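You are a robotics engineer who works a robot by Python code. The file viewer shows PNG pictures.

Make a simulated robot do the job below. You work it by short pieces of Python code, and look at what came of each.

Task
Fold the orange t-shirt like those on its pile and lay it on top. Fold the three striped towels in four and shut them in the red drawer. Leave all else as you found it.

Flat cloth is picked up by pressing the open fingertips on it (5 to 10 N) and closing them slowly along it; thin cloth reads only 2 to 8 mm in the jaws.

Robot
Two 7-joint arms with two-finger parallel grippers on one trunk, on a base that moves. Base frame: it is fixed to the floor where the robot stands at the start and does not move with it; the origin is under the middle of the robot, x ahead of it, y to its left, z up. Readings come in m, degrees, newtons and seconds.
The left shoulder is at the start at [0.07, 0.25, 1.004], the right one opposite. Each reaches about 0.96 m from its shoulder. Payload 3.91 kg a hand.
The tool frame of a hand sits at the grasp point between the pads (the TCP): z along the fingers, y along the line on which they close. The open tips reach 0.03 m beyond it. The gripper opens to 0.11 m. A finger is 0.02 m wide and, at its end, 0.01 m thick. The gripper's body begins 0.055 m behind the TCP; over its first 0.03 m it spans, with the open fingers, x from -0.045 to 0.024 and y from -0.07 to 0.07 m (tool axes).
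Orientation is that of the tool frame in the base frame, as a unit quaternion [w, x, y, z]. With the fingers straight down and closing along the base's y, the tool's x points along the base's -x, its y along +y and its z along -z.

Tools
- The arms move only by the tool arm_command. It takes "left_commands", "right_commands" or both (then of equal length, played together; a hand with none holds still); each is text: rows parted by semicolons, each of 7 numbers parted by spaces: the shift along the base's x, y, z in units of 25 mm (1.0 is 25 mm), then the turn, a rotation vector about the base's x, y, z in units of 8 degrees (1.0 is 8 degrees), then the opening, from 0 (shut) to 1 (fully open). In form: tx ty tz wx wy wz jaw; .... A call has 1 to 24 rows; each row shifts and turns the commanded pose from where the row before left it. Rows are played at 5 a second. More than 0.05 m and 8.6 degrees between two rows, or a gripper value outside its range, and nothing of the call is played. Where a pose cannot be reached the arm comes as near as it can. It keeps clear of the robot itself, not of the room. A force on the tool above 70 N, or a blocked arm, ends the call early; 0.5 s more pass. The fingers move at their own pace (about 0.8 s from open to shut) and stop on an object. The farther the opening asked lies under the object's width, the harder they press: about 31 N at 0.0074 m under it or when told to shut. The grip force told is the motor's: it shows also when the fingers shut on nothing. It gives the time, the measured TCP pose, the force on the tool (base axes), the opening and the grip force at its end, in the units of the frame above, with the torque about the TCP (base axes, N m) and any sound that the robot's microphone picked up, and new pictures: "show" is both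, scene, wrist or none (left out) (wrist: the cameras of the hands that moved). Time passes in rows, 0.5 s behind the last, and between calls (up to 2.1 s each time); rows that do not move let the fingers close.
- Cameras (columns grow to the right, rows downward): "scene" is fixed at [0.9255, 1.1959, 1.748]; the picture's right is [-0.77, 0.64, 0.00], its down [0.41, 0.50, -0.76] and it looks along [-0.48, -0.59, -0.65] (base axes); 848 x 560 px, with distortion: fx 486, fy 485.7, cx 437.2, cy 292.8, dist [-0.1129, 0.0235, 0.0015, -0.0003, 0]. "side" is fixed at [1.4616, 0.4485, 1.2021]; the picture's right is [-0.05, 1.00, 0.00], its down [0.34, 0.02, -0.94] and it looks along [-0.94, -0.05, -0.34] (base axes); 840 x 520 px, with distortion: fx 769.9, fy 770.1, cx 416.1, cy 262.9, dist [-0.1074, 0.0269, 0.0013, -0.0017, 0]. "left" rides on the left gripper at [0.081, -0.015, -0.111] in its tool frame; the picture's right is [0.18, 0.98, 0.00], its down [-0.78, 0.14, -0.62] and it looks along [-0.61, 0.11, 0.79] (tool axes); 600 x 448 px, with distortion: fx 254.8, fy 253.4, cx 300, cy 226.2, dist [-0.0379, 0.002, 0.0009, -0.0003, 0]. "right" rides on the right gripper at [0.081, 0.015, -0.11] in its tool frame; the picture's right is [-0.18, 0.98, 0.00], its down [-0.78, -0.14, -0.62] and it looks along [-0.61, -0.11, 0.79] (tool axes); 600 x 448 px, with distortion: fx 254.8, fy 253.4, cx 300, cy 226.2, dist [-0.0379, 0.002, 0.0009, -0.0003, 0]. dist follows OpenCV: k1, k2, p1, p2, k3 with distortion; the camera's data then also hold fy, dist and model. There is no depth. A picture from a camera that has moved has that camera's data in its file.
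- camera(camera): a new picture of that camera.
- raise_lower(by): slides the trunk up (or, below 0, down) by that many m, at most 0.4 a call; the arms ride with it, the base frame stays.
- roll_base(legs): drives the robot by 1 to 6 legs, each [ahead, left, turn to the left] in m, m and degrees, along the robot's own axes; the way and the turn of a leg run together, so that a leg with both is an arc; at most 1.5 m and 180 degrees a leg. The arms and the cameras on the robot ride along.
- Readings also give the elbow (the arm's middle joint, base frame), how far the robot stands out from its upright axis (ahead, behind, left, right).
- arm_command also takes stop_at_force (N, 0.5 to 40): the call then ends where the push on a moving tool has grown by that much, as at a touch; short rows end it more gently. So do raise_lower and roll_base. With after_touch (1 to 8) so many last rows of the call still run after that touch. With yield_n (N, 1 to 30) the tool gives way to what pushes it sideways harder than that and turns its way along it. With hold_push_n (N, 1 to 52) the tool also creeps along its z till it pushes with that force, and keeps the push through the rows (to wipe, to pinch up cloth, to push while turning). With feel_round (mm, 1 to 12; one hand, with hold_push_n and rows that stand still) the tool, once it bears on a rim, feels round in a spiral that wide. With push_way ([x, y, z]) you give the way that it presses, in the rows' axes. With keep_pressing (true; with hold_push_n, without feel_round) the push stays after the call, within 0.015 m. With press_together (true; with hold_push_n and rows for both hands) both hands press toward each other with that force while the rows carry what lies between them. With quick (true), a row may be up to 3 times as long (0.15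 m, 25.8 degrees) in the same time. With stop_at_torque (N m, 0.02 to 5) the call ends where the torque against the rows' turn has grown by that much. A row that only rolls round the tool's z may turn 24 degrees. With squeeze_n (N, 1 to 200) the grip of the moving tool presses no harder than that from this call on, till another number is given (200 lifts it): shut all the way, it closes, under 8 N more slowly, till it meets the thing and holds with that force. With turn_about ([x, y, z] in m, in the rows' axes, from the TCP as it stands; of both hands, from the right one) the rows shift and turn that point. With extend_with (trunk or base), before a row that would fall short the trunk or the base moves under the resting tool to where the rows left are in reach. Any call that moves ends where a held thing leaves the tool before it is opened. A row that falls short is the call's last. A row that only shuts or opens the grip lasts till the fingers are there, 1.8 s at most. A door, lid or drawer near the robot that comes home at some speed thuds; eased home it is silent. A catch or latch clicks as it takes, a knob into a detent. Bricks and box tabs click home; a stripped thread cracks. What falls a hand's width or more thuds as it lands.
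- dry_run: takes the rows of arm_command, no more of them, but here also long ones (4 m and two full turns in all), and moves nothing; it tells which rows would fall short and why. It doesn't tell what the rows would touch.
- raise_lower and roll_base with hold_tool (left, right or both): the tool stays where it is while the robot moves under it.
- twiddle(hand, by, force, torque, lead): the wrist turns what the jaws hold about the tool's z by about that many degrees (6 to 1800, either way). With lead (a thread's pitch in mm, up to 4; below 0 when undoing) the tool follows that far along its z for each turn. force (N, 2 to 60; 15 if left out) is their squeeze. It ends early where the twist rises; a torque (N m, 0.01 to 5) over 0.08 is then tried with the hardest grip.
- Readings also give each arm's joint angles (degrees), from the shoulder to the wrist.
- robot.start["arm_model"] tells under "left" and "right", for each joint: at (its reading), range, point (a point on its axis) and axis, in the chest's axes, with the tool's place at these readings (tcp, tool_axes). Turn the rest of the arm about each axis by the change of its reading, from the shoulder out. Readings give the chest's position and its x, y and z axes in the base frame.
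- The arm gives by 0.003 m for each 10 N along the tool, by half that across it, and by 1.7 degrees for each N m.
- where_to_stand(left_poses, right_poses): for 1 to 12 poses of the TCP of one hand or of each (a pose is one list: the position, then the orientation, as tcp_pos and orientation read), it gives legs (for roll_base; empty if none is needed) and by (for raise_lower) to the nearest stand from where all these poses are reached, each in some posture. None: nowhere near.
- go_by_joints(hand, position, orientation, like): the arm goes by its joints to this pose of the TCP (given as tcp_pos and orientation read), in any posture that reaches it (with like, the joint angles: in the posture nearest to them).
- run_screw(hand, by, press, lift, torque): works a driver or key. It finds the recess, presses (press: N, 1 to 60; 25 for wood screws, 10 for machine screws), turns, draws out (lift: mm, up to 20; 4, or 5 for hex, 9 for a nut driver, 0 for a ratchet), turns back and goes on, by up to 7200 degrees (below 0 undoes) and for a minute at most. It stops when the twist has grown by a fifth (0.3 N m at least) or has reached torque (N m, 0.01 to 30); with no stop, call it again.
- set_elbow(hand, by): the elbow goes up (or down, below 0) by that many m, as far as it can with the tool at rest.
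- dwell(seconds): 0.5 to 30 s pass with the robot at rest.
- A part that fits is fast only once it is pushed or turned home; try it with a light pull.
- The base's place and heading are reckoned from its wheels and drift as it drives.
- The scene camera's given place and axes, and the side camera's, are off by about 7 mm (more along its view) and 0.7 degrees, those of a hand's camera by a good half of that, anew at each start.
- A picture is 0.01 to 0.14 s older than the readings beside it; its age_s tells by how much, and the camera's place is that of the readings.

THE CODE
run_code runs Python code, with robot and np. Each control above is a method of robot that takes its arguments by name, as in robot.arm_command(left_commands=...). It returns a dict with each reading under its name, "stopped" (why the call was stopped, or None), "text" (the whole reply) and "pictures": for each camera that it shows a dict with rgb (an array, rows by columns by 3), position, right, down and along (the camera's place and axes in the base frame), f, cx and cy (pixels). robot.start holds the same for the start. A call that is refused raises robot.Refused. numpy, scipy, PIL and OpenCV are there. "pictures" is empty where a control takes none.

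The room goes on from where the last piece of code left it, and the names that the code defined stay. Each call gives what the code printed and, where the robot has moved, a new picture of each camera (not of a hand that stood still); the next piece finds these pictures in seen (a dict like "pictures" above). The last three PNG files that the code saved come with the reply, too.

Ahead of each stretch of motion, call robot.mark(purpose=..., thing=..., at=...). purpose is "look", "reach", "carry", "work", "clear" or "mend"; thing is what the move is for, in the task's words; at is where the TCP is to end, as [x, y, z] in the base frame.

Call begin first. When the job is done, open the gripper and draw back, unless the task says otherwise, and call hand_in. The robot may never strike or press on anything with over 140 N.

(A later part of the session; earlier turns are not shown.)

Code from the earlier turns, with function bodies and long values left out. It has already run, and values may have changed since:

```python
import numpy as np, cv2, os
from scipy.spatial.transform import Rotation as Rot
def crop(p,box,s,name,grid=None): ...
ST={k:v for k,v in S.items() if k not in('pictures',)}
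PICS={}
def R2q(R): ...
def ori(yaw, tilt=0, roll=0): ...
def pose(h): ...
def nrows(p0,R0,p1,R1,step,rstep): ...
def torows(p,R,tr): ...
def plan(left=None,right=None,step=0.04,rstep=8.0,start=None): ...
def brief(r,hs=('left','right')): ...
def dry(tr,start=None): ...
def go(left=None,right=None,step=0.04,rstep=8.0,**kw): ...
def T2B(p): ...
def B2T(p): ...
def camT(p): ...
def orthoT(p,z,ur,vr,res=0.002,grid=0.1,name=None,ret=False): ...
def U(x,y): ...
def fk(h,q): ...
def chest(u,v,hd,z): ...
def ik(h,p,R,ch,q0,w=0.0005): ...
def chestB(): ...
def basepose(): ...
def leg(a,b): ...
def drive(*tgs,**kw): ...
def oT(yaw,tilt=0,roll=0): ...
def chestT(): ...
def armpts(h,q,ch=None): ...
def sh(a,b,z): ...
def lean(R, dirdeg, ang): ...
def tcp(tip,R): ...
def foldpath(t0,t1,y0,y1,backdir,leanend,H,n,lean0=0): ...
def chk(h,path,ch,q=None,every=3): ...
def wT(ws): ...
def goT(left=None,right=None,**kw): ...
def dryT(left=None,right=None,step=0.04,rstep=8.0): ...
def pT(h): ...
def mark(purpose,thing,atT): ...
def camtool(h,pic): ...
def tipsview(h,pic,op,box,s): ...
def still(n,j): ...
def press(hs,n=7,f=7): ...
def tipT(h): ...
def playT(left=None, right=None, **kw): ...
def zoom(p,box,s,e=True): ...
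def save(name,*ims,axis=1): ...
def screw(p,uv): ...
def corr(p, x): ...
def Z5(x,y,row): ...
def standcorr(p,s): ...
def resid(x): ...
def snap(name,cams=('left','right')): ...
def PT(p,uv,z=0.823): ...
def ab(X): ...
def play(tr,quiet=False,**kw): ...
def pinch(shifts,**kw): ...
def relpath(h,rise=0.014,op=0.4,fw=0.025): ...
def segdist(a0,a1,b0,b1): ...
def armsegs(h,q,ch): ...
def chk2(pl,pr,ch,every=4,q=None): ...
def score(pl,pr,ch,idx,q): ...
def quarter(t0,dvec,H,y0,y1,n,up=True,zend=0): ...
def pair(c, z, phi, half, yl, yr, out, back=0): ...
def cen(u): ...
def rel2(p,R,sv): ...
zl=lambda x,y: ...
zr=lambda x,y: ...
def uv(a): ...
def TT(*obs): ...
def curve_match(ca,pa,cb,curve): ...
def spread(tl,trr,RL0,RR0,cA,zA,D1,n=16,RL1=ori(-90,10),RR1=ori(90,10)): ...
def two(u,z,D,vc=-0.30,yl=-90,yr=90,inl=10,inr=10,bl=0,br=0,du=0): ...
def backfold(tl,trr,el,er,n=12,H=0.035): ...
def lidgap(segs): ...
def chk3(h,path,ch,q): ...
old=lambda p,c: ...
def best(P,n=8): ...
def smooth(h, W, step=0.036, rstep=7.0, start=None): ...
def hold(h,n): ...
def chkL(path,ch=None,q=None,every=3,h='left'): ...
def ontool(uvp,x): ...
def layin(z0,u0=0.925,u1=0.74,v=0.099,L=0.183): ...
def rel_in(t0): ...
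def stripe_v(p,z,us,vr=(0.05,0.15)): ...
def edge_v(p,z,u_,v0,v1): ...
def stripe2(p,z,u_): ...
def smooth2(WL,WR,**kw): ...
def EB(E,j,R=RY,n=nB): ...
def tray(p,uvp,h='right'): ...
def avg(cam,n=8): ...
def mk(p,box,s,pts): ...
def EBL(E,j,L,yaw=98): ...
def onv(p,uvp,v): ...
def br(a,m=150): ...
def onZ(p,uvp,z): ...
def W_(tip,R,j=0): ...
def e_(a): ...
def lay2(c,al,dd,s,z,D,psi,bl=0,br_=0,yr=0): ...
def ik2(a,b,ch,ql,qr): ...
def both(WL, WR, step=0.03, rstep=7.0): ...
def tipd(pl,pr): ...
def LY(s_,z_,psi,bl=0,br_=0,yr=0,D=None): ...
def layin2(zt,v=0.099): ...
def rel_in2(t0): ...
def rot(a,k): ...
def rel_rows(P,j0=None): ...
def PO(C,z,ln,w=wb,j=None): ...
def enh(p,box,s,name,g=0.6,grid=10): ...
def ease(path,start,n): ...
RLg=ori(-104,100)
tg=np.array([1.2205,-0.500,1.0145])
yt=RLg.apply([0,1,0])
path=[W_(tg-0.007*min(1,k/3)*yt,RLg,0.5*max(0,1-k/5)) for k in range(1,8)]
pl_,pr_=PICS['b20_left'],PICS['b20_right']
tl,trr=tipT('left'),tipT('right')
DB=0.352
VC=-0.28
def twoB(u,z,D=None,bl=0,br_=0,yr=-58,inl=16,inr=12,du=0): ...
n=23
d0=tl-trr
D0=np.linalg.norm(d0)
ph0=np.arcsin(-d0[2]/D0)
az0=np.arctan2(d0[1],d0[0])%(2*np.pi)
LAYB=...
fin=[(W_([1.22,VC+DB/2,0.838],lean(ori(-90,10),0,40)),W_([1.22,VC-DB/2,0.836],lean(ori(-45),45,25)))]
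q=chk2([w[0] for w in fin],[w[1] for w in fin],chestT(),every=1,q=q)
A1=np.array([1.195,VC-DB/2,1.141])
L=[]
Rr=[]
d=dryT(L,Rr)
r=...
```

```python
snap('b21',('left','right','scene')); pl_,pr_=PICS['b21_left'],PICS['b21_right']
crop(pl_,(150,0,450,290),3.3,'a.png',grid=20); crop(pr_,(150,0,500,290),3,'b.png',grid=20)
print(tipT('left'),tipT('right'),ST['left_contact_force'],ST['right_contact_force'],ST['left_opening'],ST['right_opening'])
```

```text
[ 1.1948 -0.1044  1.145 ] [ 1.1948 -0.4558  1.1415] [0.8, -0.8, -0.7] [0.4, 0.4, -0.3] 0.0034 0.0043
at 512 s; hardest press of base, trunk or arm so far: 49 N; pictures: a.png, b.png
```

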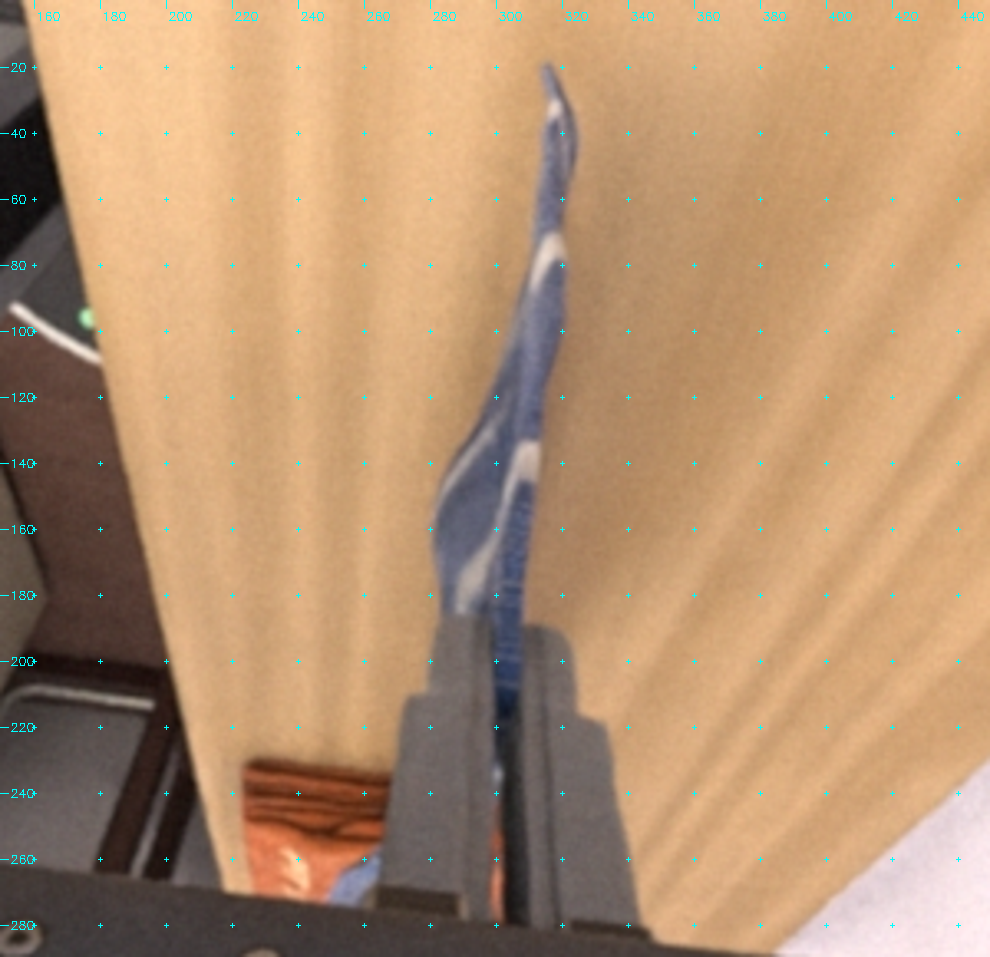

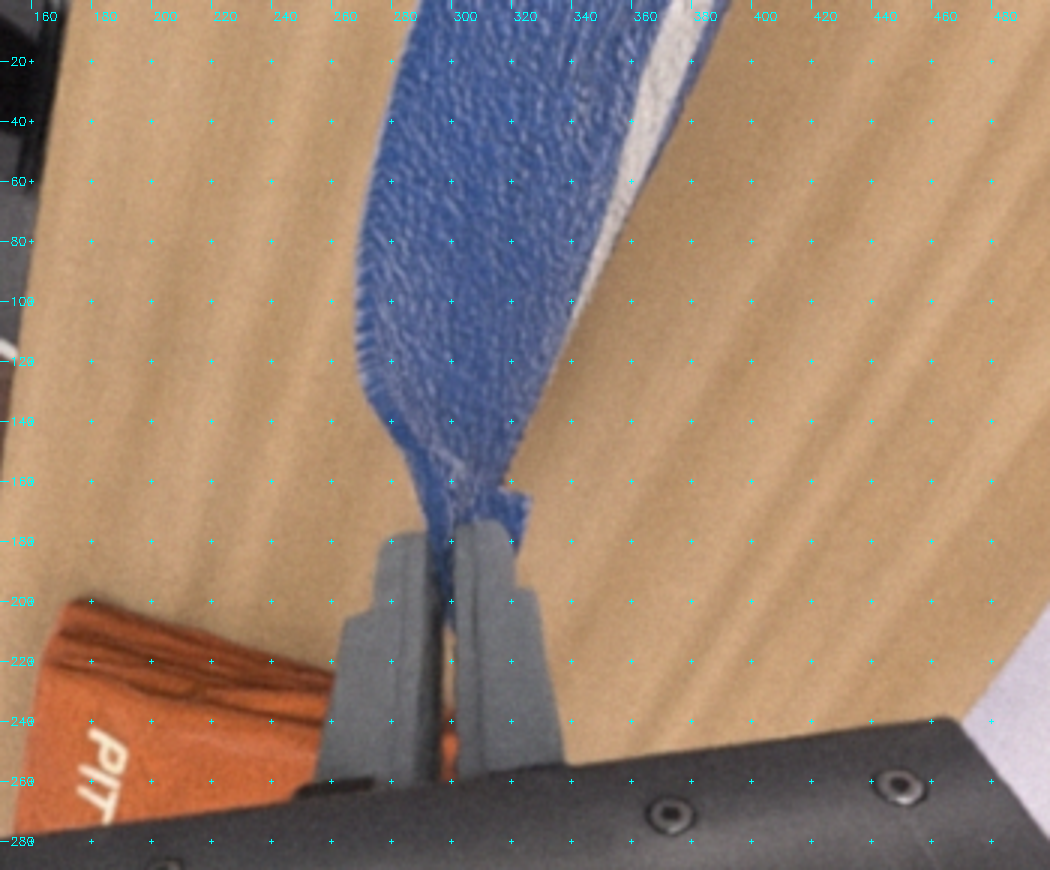

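```python
ps=PICS['b21_scene']
crop(ps,(0,280,110,420),7,'a.png',grid=10)
print(TT((pl_,(315,19)),(ps,(70,404))))
for v in (-0.07,-0.085,-0.10): print(onv(pl_,(315,19),v))
for z in (0.85,0.86,0.87,0.88): print(onZ(pl_,(315,19),z),onZ(ps,(70,404),z))
```

```text
(array([ 1.1876, -0.0834,  0.8494]), [0.0054, 0.0054])
[ 1.1917 -0.07    0.9033]
[ 1.1933 -0.085   0.8423]
[ 1.1949 -0.1     0.7812]
[ 1.1931 -0.0831  0.85  ] [ 1.1822 -0.0827  0.85  ]
[ 1.1928 -0.0806  0.86  ] [ 1.1817 -0.0707  0.86  ]
[ 1.1925 -0.0782  0.87  ] [ 1.1811 -0.0587  0.87  ]
[ 1.1923 -0.0757  0.88  ] [ 1.1806 -0.0467  0.88  ]
at 512 s; hardest press of base, trunk or arm so far: 49 N; pictures: a.png
```

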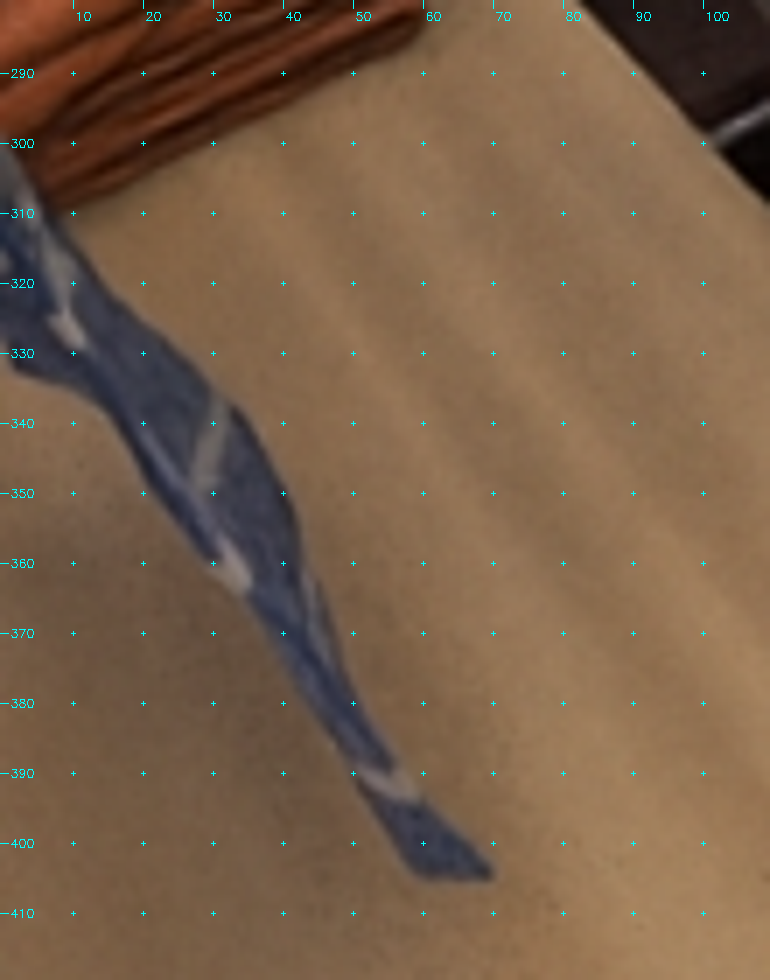

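```python
DB=0.354
LAYB=[twoB(u_,z_,bl=b_,br_=b_) for u_,z_,b_ in [(1.202,1.120,0),(1.235,1.104,0),(1.285,1.085,0),(1.365,1.032,0),(1.445,0.960,3)]]
L,Rr=both([w[0] for w in LAYB],[w[1] for w in LAYB],step=0.022)
d=dryT(L,Rr); print(len(L),d['text'][:100])
if 'short' not in d['text']:
    mark('work','blue striped towel',Rr[-1][0])
    r=playT(L,Rr)
    snap('b22',('left','right','scene'))
    orthoT(PICS['b22_scene'],0.823,(1.1,1.5),(-0.6,0.05),res=0.001,grid=0.05,name='a.png')
    orthoT(PICS['b22_left'],0.823,(1.1,1.5),(-0.6,0.05),res=0.0008,grid=0.05,name='b.png')
    orthoT(PICS['b22_right'],0.823,(1.1,1.5),(-0.6,0.05),res=0.0008,grid=0.05,name='c.png')
```

```text
every row is in reach
15 every row is in reach
t 516.3 chest z 1.4023 []
  left T=[ 1.4429 -0.0948  0.988 ] err=[-0.0005 -0.0001 -0.0008] 0.3deg F=[0.8, -0.2, -0.9] open=0.0034 elbowT=[1.13 0.16 1.24] q=[ 55.  46. -70.  85.  78. -69. -57.]
  right T=[ 1.4435 -0.4631  0.9839] err=[-0.      0.0002 -0.0014] 0.3deg F=[0.5, 0.5, 0.4] open=0.0043 elbowT=[ 1.24 -0.78  1.33] q=[  79.   27. -109.   82.   88.  -54.  114.]
at 517 s; hardest press of base, trunk or arm so far: 49 N; pictures: scene, right, left, side, a.png, b.png, c.png
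```

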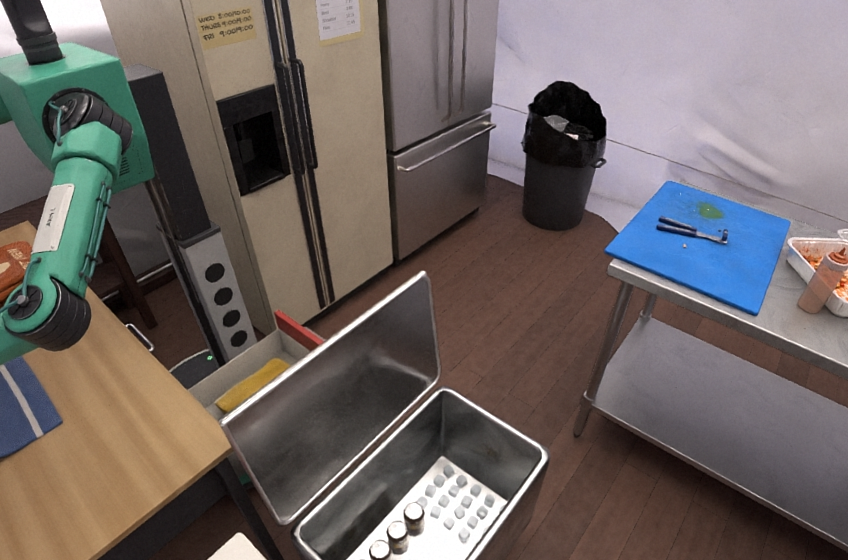

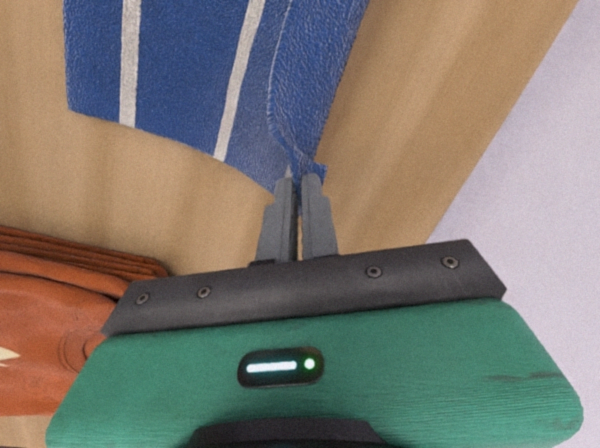

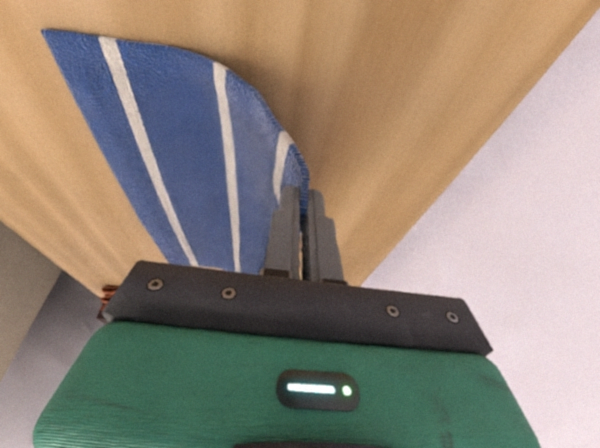

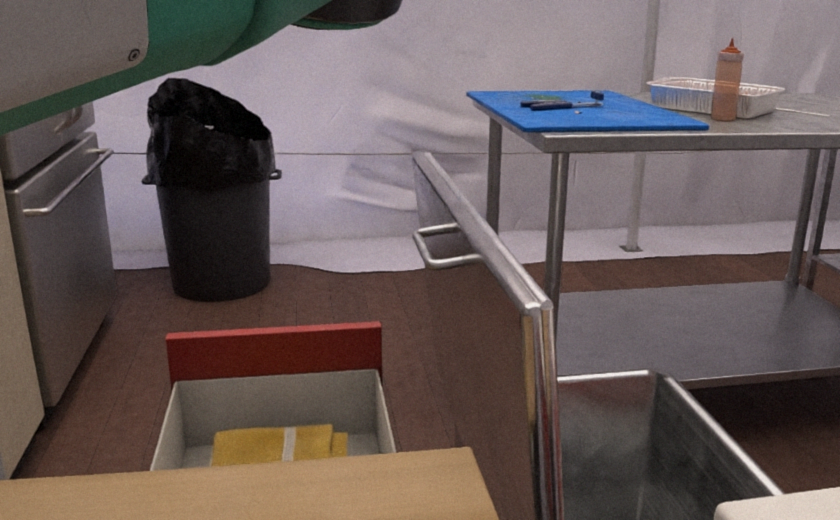

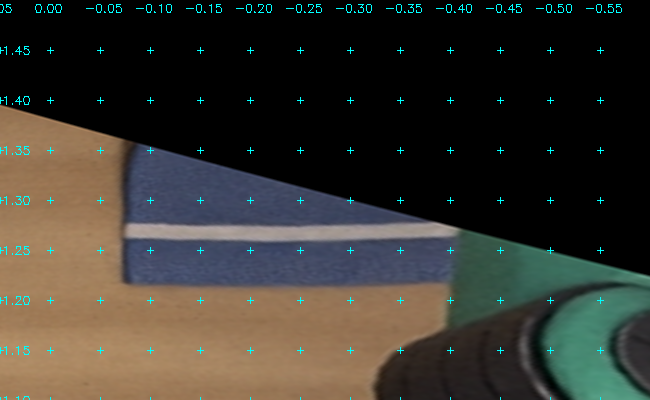

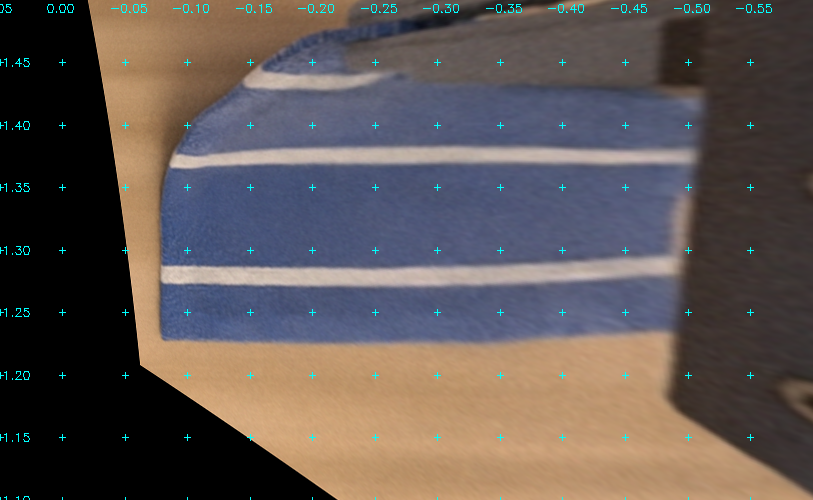

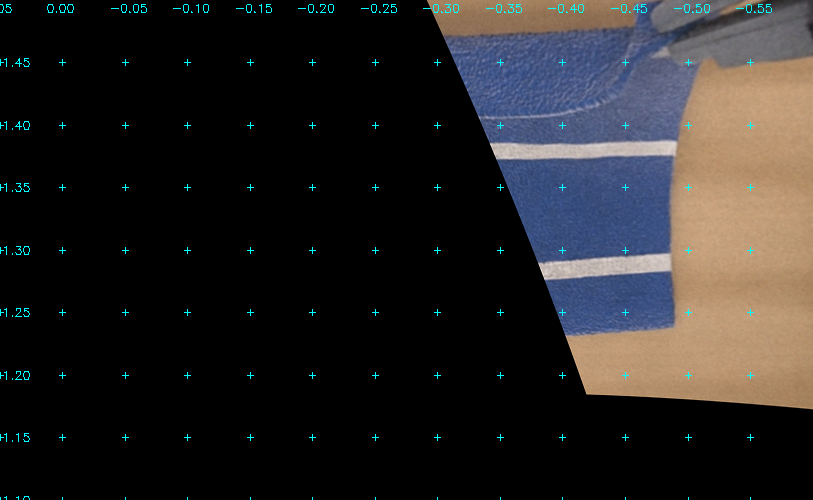

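```python
tl,trr=tipT('left'),tipT('right'); RR0=pT('right')[1]
el=np.array([1.254,-0.0975,0.838]); er=np.array([1.270,-0.457,0.836]); RR1=lean(ori(-45),45,28)
L=[];Rr=[]; n=13
for k in range(1,n+1):
    s=k/n; f=np.sin(np.pi/2*s); g=0.45*s+0.55*(1-np.cos(np.pi/2*s))
    RL=lean(ori(-90,16-3*s),0,3+37*s); RR=Rot.from_rotvec((RR1*RR0.inv()).as_rotvec()*s)*RR0
    L.append(W_(tl+(el-tl)*np.array([f,s,g]),RL)); Rr.append(W_(trr+(er-trr)*np.array([f,s,g]),RR))
chk2(L,Rr,chestT(),every=4)
d=dryT(L,Rr); print(len(L),d['text'][:100])
if 'short' not in d['text']:
    mark('work','blue striped towel',Rr[-1][0])
    r=playT(L,Rr)
    snap('b23',('left','right','scene'))
    orthoT(PICS['b23_scene'],0.826,(1.1,1.5),(-0.6,0.05),res=0.001,grid=0.05,name='a.png')
    crop(PICS['b23_left'],(150,60,450,290),3,'b.png',grid=20); crop(PICS['b23_right'],(150,0,500,290),3,'c.png',grid=20)
```

```text
0 L 0.0 0 [ 52.  49. -71.  90.  75. -66. -54.] [1.11 0.18 1.24] R 0.0 0 [  79.   28. -110.   87.   84.  -52.  117.] [ 1.23 -0.79  1.33] gap 0.282 ('body', 'cam')
4 L 0.0 0 [ 40.  59. -71. 109.  54. -53. -40.] [1.04 0.22 1.24] R 0.0 0 [  74.   35. -111.  102.   61.  -48.  132.] [ 1.21 -0.83  1.3 ] gap 0.29 ('wrist', 'cam')
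8 L 0.0 0 [ 23.  62. -68. 116.  24. -43. -24.] [0.97 0.23 1.22] R 0.0 0 [  64.   38. -111.  108.   39.  -47.  141.] [ 1.17 -0.84  1.25] gap 0.299 ('wrist', 'cam')
12 L 0.0 0 [  6.  57. -60. 111.  -6. -36. -12.] [0.92 0.21 1.18] R 0.0 0 [  56.   38. -110.  106.   22.  -43.  144.] [ 1.14 -0.85  1.21] gap 0.308 ('wrist', 'cam')
every row is in reach
13 every row is in reach
t 519.7 chest z 1.401 []
  left T=[ 1.2348 -0.0907  0.8609] err=[-0.0004 -0.0001  0.0005] 0.2deg F=[-0.2, 1.7, -1.2] open=0.0034 elbowT=[0.94 0.22 1.19] q=[ 11.  59. -66. 112.  -9. -37.  -6.]
  right T=[ 1.2602 -0.4672  0.8622] err=[ 0.0002 -0.0002 -0.0003] 0.1deg F=[0.7, -0.1, 1.7] open=0.0043 elbowT=[ 1.16 -0.84  1.23] q=[  59.   38. -114.  106.   21.  -42.  148.]
at 520 s; hardest press of base, trunk or arm so far: 49 N; pictures: scene, right, left, side, a.png, b.png, c.png
```

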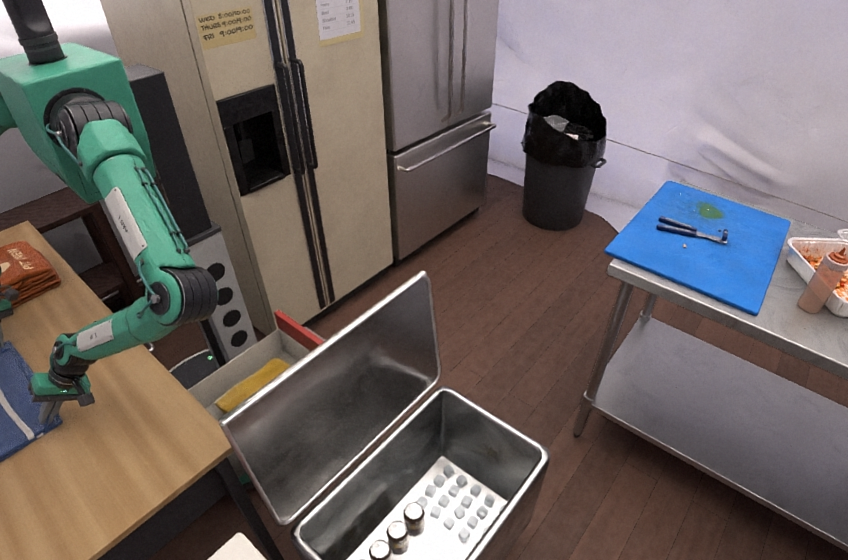

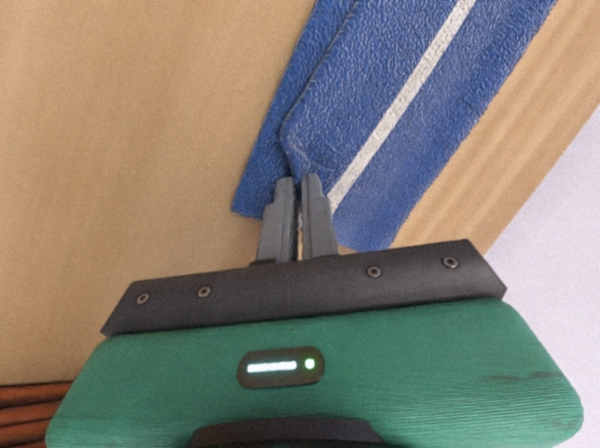

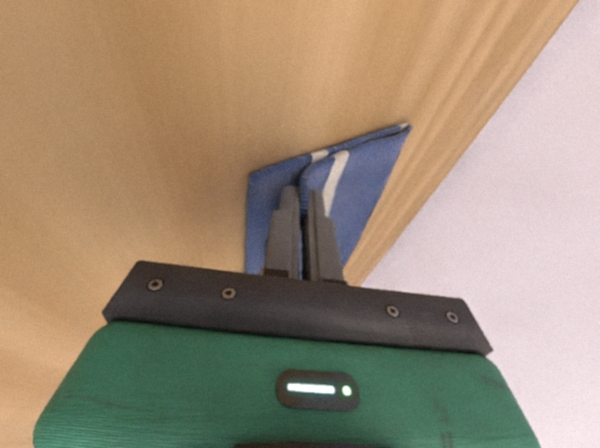

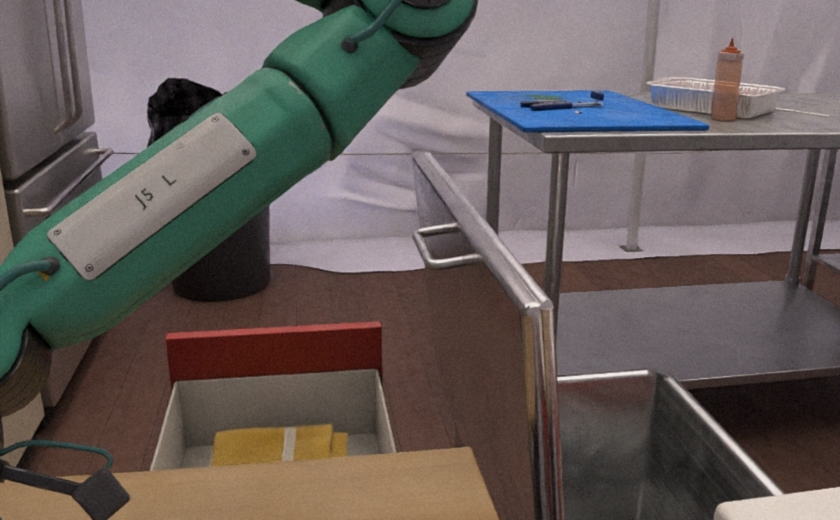

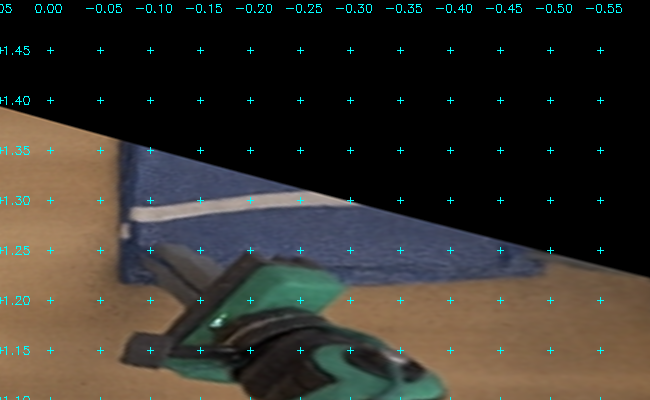

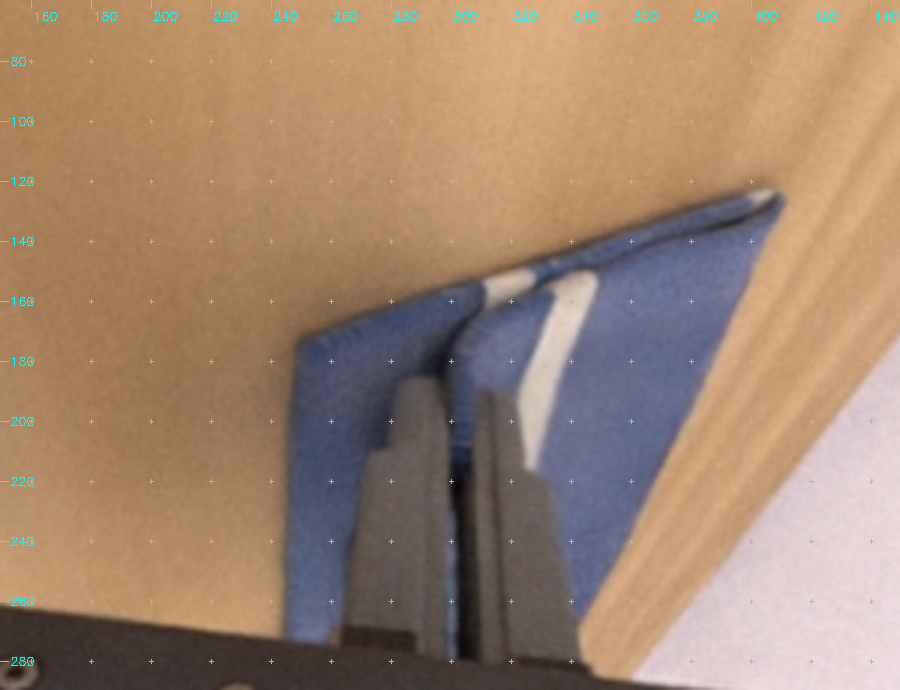

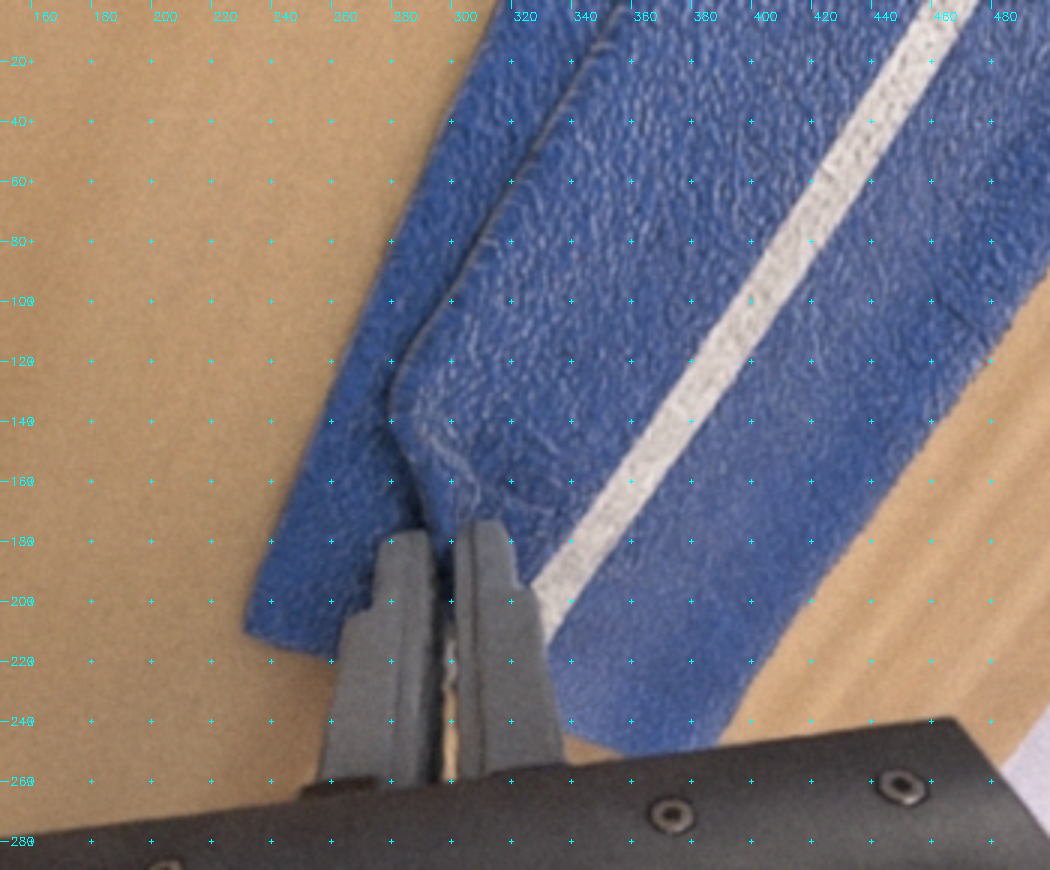

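```python
orthoT(PICS['b23_left'],0.826,(1.19,1.42),(-0.30,-0.04),res=0.0004,grid=0.02,name='a.png')
orthoT(PICS['b23_right'],0.826,(1.19,1.44),(-0.54,-0.28),res=0.0004,grid=0.02,name='b.png')
```

```text
at 520 s; hardest press of base, trunk or arm so far: 49 N; pictures: a.png, b.png
```

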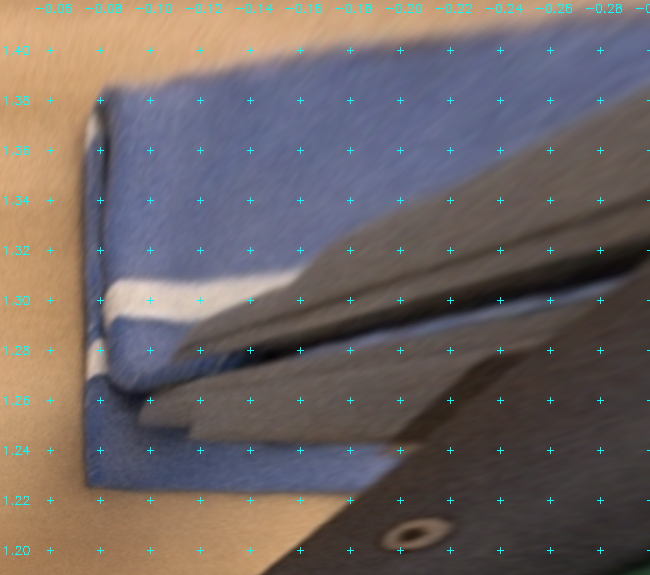

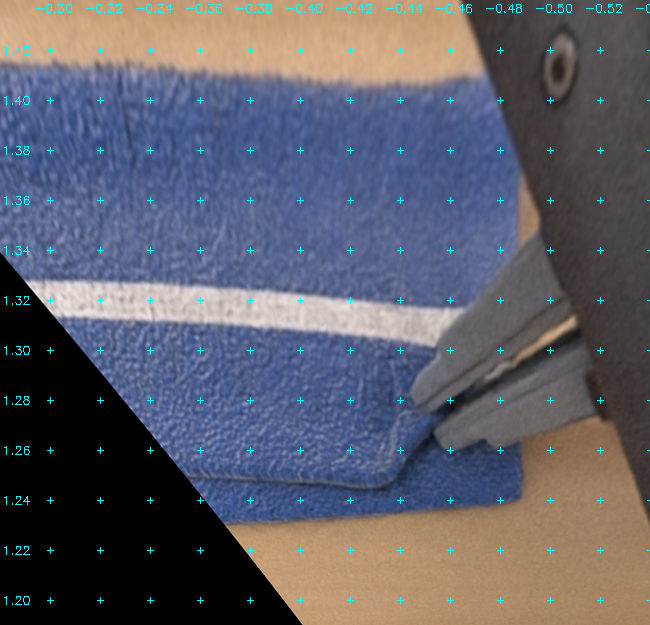

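```python
RLf=lean(ori(-90,13),0,40); RRf=lean(ori(-45),45,28)
a0=np.array([1.238,-0.094,0.839]); b0=np.array([1.257,-0.4585,0.837])
L=[W_(el+(a0-el)*s,RLf) for s in (0.4,0.8,1.0)]; Rr=[W_(er+(b0-er)*s,RRf) for s in (0.4,0.8,1.0)]
for o,h,j in [(0.001,0.001,0.07),(0.004,0.003,0.14),(0.013,0.006,0.2),(0.027,0.011,0.25),(0.043,0.019,0.28),(0.056,0.032,0.28)]:
    L.append(W_(a0+[-o,0,h],RLf,j)); Rr.append(W_(b0+np.r_[o*e_(225),h*0.8],RRf,j))
mark('clear','blue striped towel',L[-1][0])
SL=(L[-1][0],L[-1][1],0.28); SR=(Rr[-1][0],Rr[-1][1],0.28)
L2=smooth('left',[(np.array([1.17,-0.11,0.94]),lean(ori(-75,8),0,30),0.35),(np.array([1.25,-0.22,0.985]),lean(ori(-30,0),0,10),0.5),(np.array([1.305,-0.28,0.965]),ori(0,0),0.55)],start=SL,step=0.03,rstep=7.5)
R2=smooth('right',[(np.array([1.195,-0.515,0.95]),lean(ori(-40),45,24),0.35),(np.array([1.20,-0.56,1.06]),lean(ori(-15,8),45,12),0.5),(np.array([1.20,-0.60,1.12]),ori(0,15),0.6)],start=SR,step=0.03,rstep=7.5)
R2=ease(R2,SR,len(L2))
print(len(L),len(L2),len(R2))
chk2(L+L2,Rr+R2,chestT(),every=4)
d=dryT(L+L2,Rr+R2); print(d['text'][:100])
```

```text
9 14 14
0 L 0.0 0 [ 11.  59. -67. 112. -10. -37.  -5.] [0.93 0.22 1.19] R 0.0 0 [  59.   38. -114.  107.   21.  -42.  149.] [ 1.15 -0.84  1.23] gap 0.31 ('wrist', 'cam')
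4 L 0.0 0 [  9.  61. -66. 114. -12. -37.  -4.] [0.93 0.23 1.19] R 0.0 0 [  58.   39. -114.  109.   20.  -43.  149.] [ 1.15 -0.85  1.22] gap 0.316 ('wrist', 'cam')
8 L 0.0 0 [  3.  65. -66. 122. -18. -41.   1.] [0.9  0.24 1.22] R 0.0 0 [  58.   46. -115.  117.   16.  -44.  150.] [ 1.12 -0.89  1.24] gap 0.352 ('body', 'cam')
12 L 0.0 0 [ 11.  59. -61. 132.  10. -68.   6.] [0.94 0.22 1.18] R 0.0 0 [  66.   49. -118.  126.   25.  -51.  143.] [ 1.13 -0.9   1.28] gap 0.286 ('body', 'cam')
16 L 0.0 0 [ 20.  40. -54. 126.  26. -94.  21.] [1.   0.13 1.11] R 0.0 0 [  84.   51. -122.  136.   40.  -61.  122.] [ 1.14 -0.92  1.36] gap 0.216 ('body', 'body')
20 L 0.0 0 [  24.   23.  -47.  111.   31. -106.   40.] [1.05 0.03 1.07] R 0.0 0 [  98.   56. -125.  141.   54.  -67.   98.] [ 1.12 -0.94  1.42] gap 0.205 ('body', 'body')
22 L 0.0 0 [  25.   16.  -44.  102.   30. -108.   49.] [ 1.06 -0.02  1.06] R 0.001 0 [ 102.   57. -125.  142.   58.  -69.   91.] [ 1.1  -0.94  1.44] gap 0.209 ('fore', 'body')
every row is in reach
every row is in reach
at 520 s; hardest press of base, trunk or arm so far: 49 N; pictures: scene, side
```

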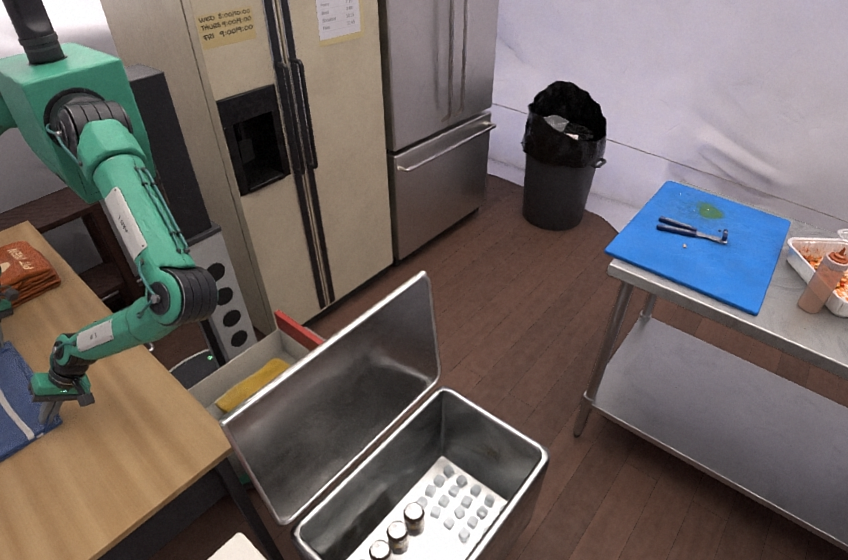

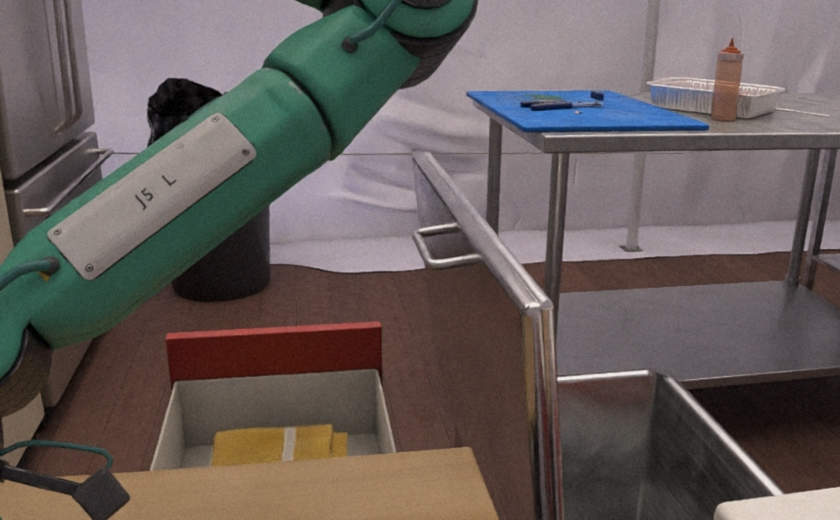

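```python
R2=smooth('right',[(np.array([1.195,-0.515,0.95]),lean(ori(-40),45,24),0.35),(np.array([1.22,-0.56,1.04]),lean(ori(-18,5),45,12),0.5),(np.array([1.27,-0.61,1.10]),ori(0,5),0.6)],start=SR,step=0.03,rstep=7.5)
R2=ease(R2,SR,len(L2))
d=dryT(L+L2,Rr+R2); print(d['text'][:100])
if 'short' not in d['text']:
    mark('clear','blue striped towel',L2[-1][0])
    r=playT(L+L2,Rr+R2)
    snap('b24',('left','right','scene'))
    orthoT(PICS['b24_left'],0.828,(1.18,1.45),(-0.55,-0.02),res=0.0006,grid=0.05,name='a.png')
    orthoT(PICS['b24_right'],0.828,(1.18,1.45),(-0.55,-0.02),res=0.0006,grid=0.05,name='b.png')
    orthoT(PICS['b24_scene'],0.828,(1.18,1.45),(-0.55,-0.02),res=0.0006,grid=0.05,name='c.png')
```

```text
every row is in reach
every row is in reach
t 525.7 chest z 1.4017 []
  left T=[ 1.3064 -0.2796  0.9652] err=[0.0013 0.0006 0.0002] 0.2deg F=[0.9, -0.8, -0.4] open=0.0609 elbowT=[ 1.06 -0.02  1.05] q=[  25.   16.  -44.  102.   29. -109.   48.]
  right T=[ 1.2699 -0.6099  1.1004] err=[-0.0001  0.0001  0.0004] 0.6deg F=[0.7, 0.1, 0.0] open=0.0648 elbowT=[ 1.13 -0.92  1.45] q=[ 103.   53. -125.  126.   76.  -64.   74.]
at 526 s; hardest press of base, trunk or arm so far: 49 N; pictures: scene, right, left, side, a.png, b.png, c.png
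```

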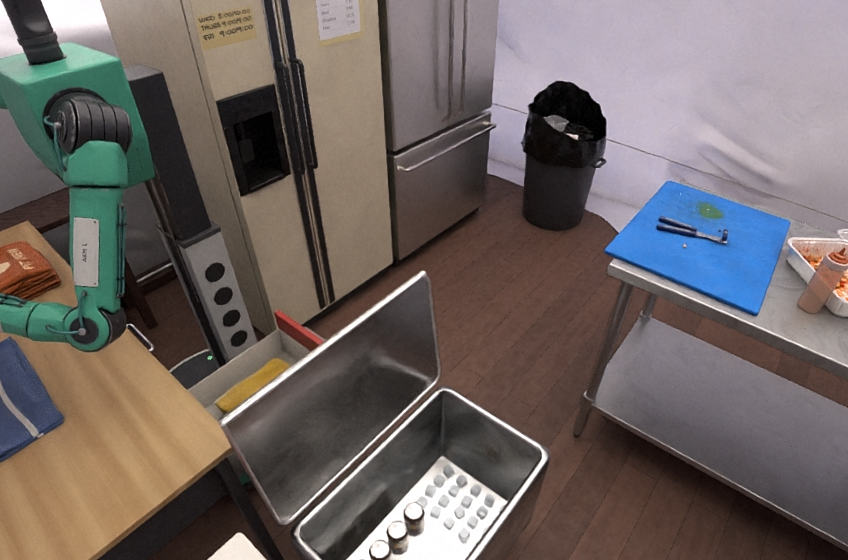

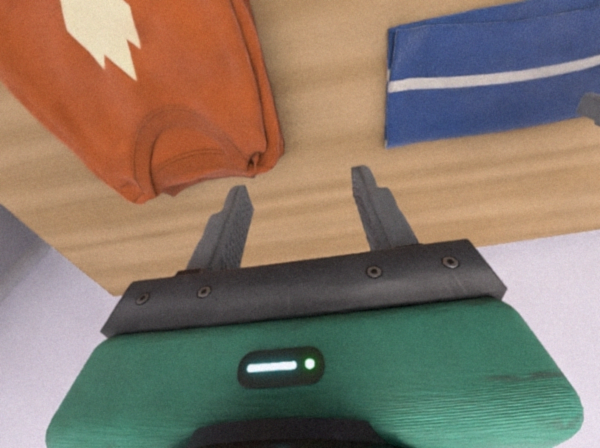

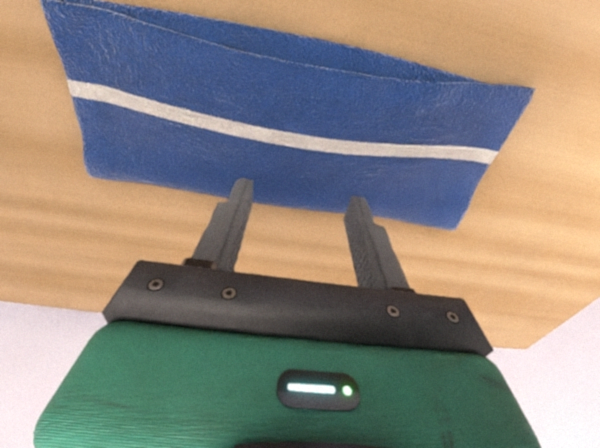

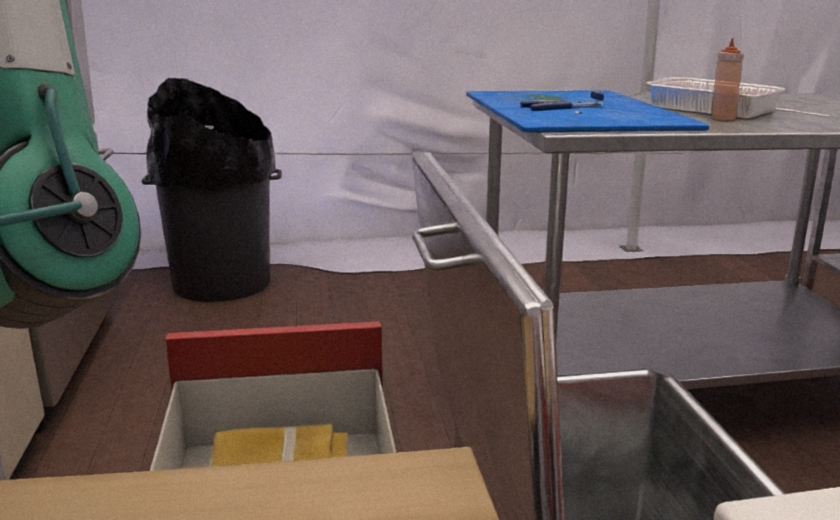

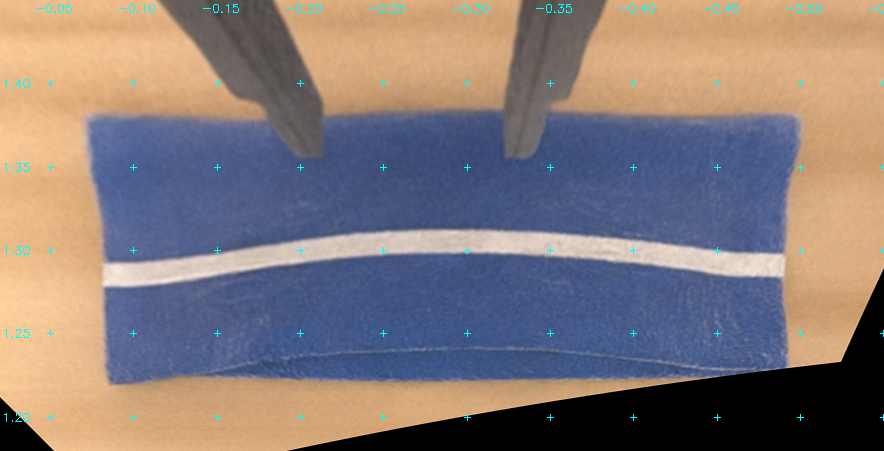

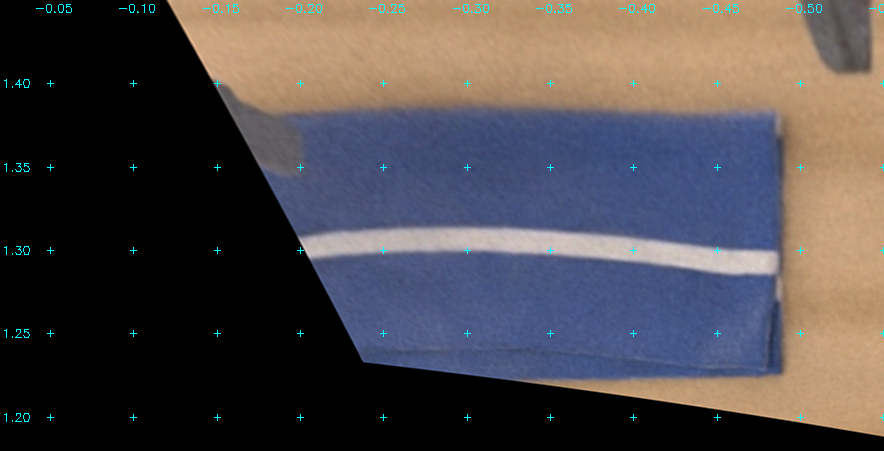

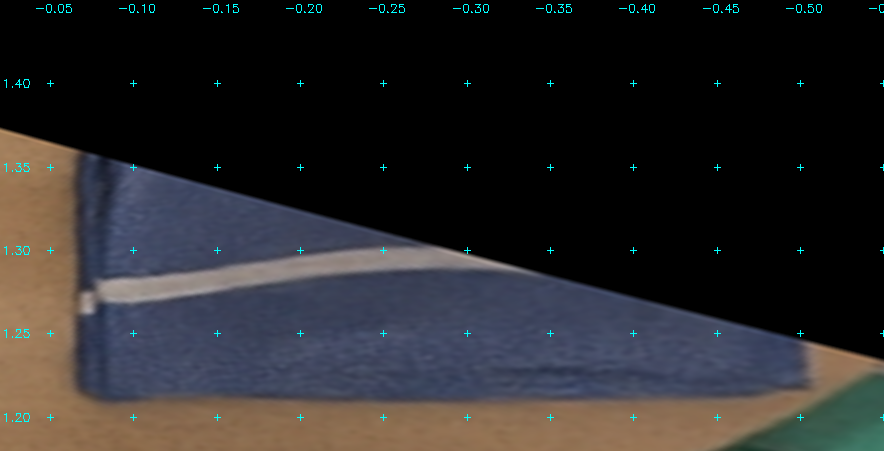

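```python
cB=np.array([1.301,-0.2845])
path=smooth('left',[(np.r_[cB,0.90],ori(0,1),0.55),(np.r_[cB,0.863],ori(0,1),0.55)],step=0.02)
q=chkL(path,every=3)
d=dryT(path); print(d['text'][:200])
ch=chest(0.807,-0.365,-0.2,1.46)
Wc=[(np.r_[cB,0.925],ori(0,1),0),(np.r_[cB,1.065],ori(0,0),0),(np.array([1.26,-0.20,1.07]),ori(-25),0),(np.array([1.16,-0.04,1.068]),ori(-60),0),(np.array([1.0,0.09,1.06]),lean(ori(-90),180,4),0),(np.array([0.935,0.099,1.025]),ori(-90),0),(np.array([0.925,0.099,0.925]),ori(-90),0),W_([0.865,0.097,0.843],lean(ori(-90),0,4)),W_([0.775,0.097,0.752],lean(ori(-90),0,7)),W_([0.728,0.097,0.70],lean(ori(-90),0,1))]
pc=smooth('left',Wc[1:],start=Wc[0],step=0.03)
q=chkL(pc,ch=ch,q=q,every=3)
```

```text
0 [ 1.3  -0.28  0.95] 0.0 0 [  24.   16.  -45.  100.   29. -106.   48.] [ 1.06 -0.02  1.05] lid 0.305 gap 0.197 ('fore', 'body')
3 [ 1.3  -0.28  0.9 ] 0.0 0 [ 22.  16. -47.  95.  26. -98.  47.] [ 1.04 -0.02  1.05] lid 0.302 gap 0.207 ('fore', 'body')
5 [ 1.3  -0.28  0.86] 0.0 0 [ 21.  15. -47.  91.  25. -94.  46.] [ 1.04 -0.02  1.04] lid 0.304 gap 0.22 ('fore', 'body')
every row is in reach
every row is in reach
0 [ 1.3  -0.28  0.97] 0.0 0 [  23.   15.  -46.   96.   27. -100.   47.] [ 1.04 -0.02  1.11] lid 0.322 gap 0.201 ('fore', 'body')
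3 [ 1.3  -0.28  1.06] 0.0 0 [  27.   15.  -43.  105.   31. -113.   50.] [ 1.07 -0.02  1.12] lid 0.334 gap 0.177 ('body', 'body')
6 [ 1.28 -0.24  1.07] 0.0 0 [  26.   23.  -43.  112.   37. -112.   37.] [1.06 0.03 1.13] lid 0.29 gap 0.21 ('body', 'body')
9 [ 1.24 -0.16  1.07] 0.0 0 [  21.   38.  -41.  121.   44. -107.   19.] [1.01 0.12 1.16] lid 0.231 gap 0.295 ('body', 'body')
12 [ 1.19 -0.08  1.07] 0.0 0 [ 14.  54. -38. 128.  51. -97.   2.] [0.95 0.2  1.23] lid 0.234 gap 0.39 ('body', 'body')
15 [ 1.13 -0.01  1.07] 0.0 0 [  4.  73. -37. 133.  56. -80. -13.] [0.91 0.27 1.34] lid 0.322 gap 0.39 ('upper', 'upper')
18 [1.07 0.05 1.06] 0.0 0 [ -2.  95. -47. 135.  57. -55. -25.] [0.89 0.29 1.48] lid 0.268 gap 0.39 ('upper', 'upper')
21 [0.99 0.09 1.06] 0.0 0 [ -6. 106. -60. 137.  46. -39. -30.] [0.9  0.28 1.55] lid 0.228 gap 0.39 ('upper', 'upper')
24 [0.93 0.1  1.01] 0.0 0 [ -6. 101. -75. 133.  17. -34. -11.] [0.89 0.28 1.51] lid 0.189 gap 0.39 ('upper', 'upper')
27 [0.92 0.1  0.92] 0.0 0 [ -7.  87. -76. 121.  11. -34. -10.] [0.88 0.29 1.42] lid 0.132 gap 0.39 ('upper', 'upper')
30 [0.85 0.1  0.86] 0.0 0 [-19.  79. -76. 112. -17. -33.  12.] [0.85 0.28 1.37] lid 0.11 gap 0.39 ('upper', 'upper')
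33 [0.79 0.1  0.8 ] 0.0 0 [-27.  69. -73.  99. -35. -32.  25.] [0.81 0.25 1.32] lid 0.066 gap 0.39 ('upper', 'upper')
36 [0.73 0.1  0.73] 0.0 0 [-26.  60. -75.  84. -35. -25.  25.] [0.79 0.22 1.26] lid 0.07 gap 0.39 ('upper', 'upper')
at 526 s; hardest press of base, trunk or arm so far: 49 N; pictures: scene, side
```

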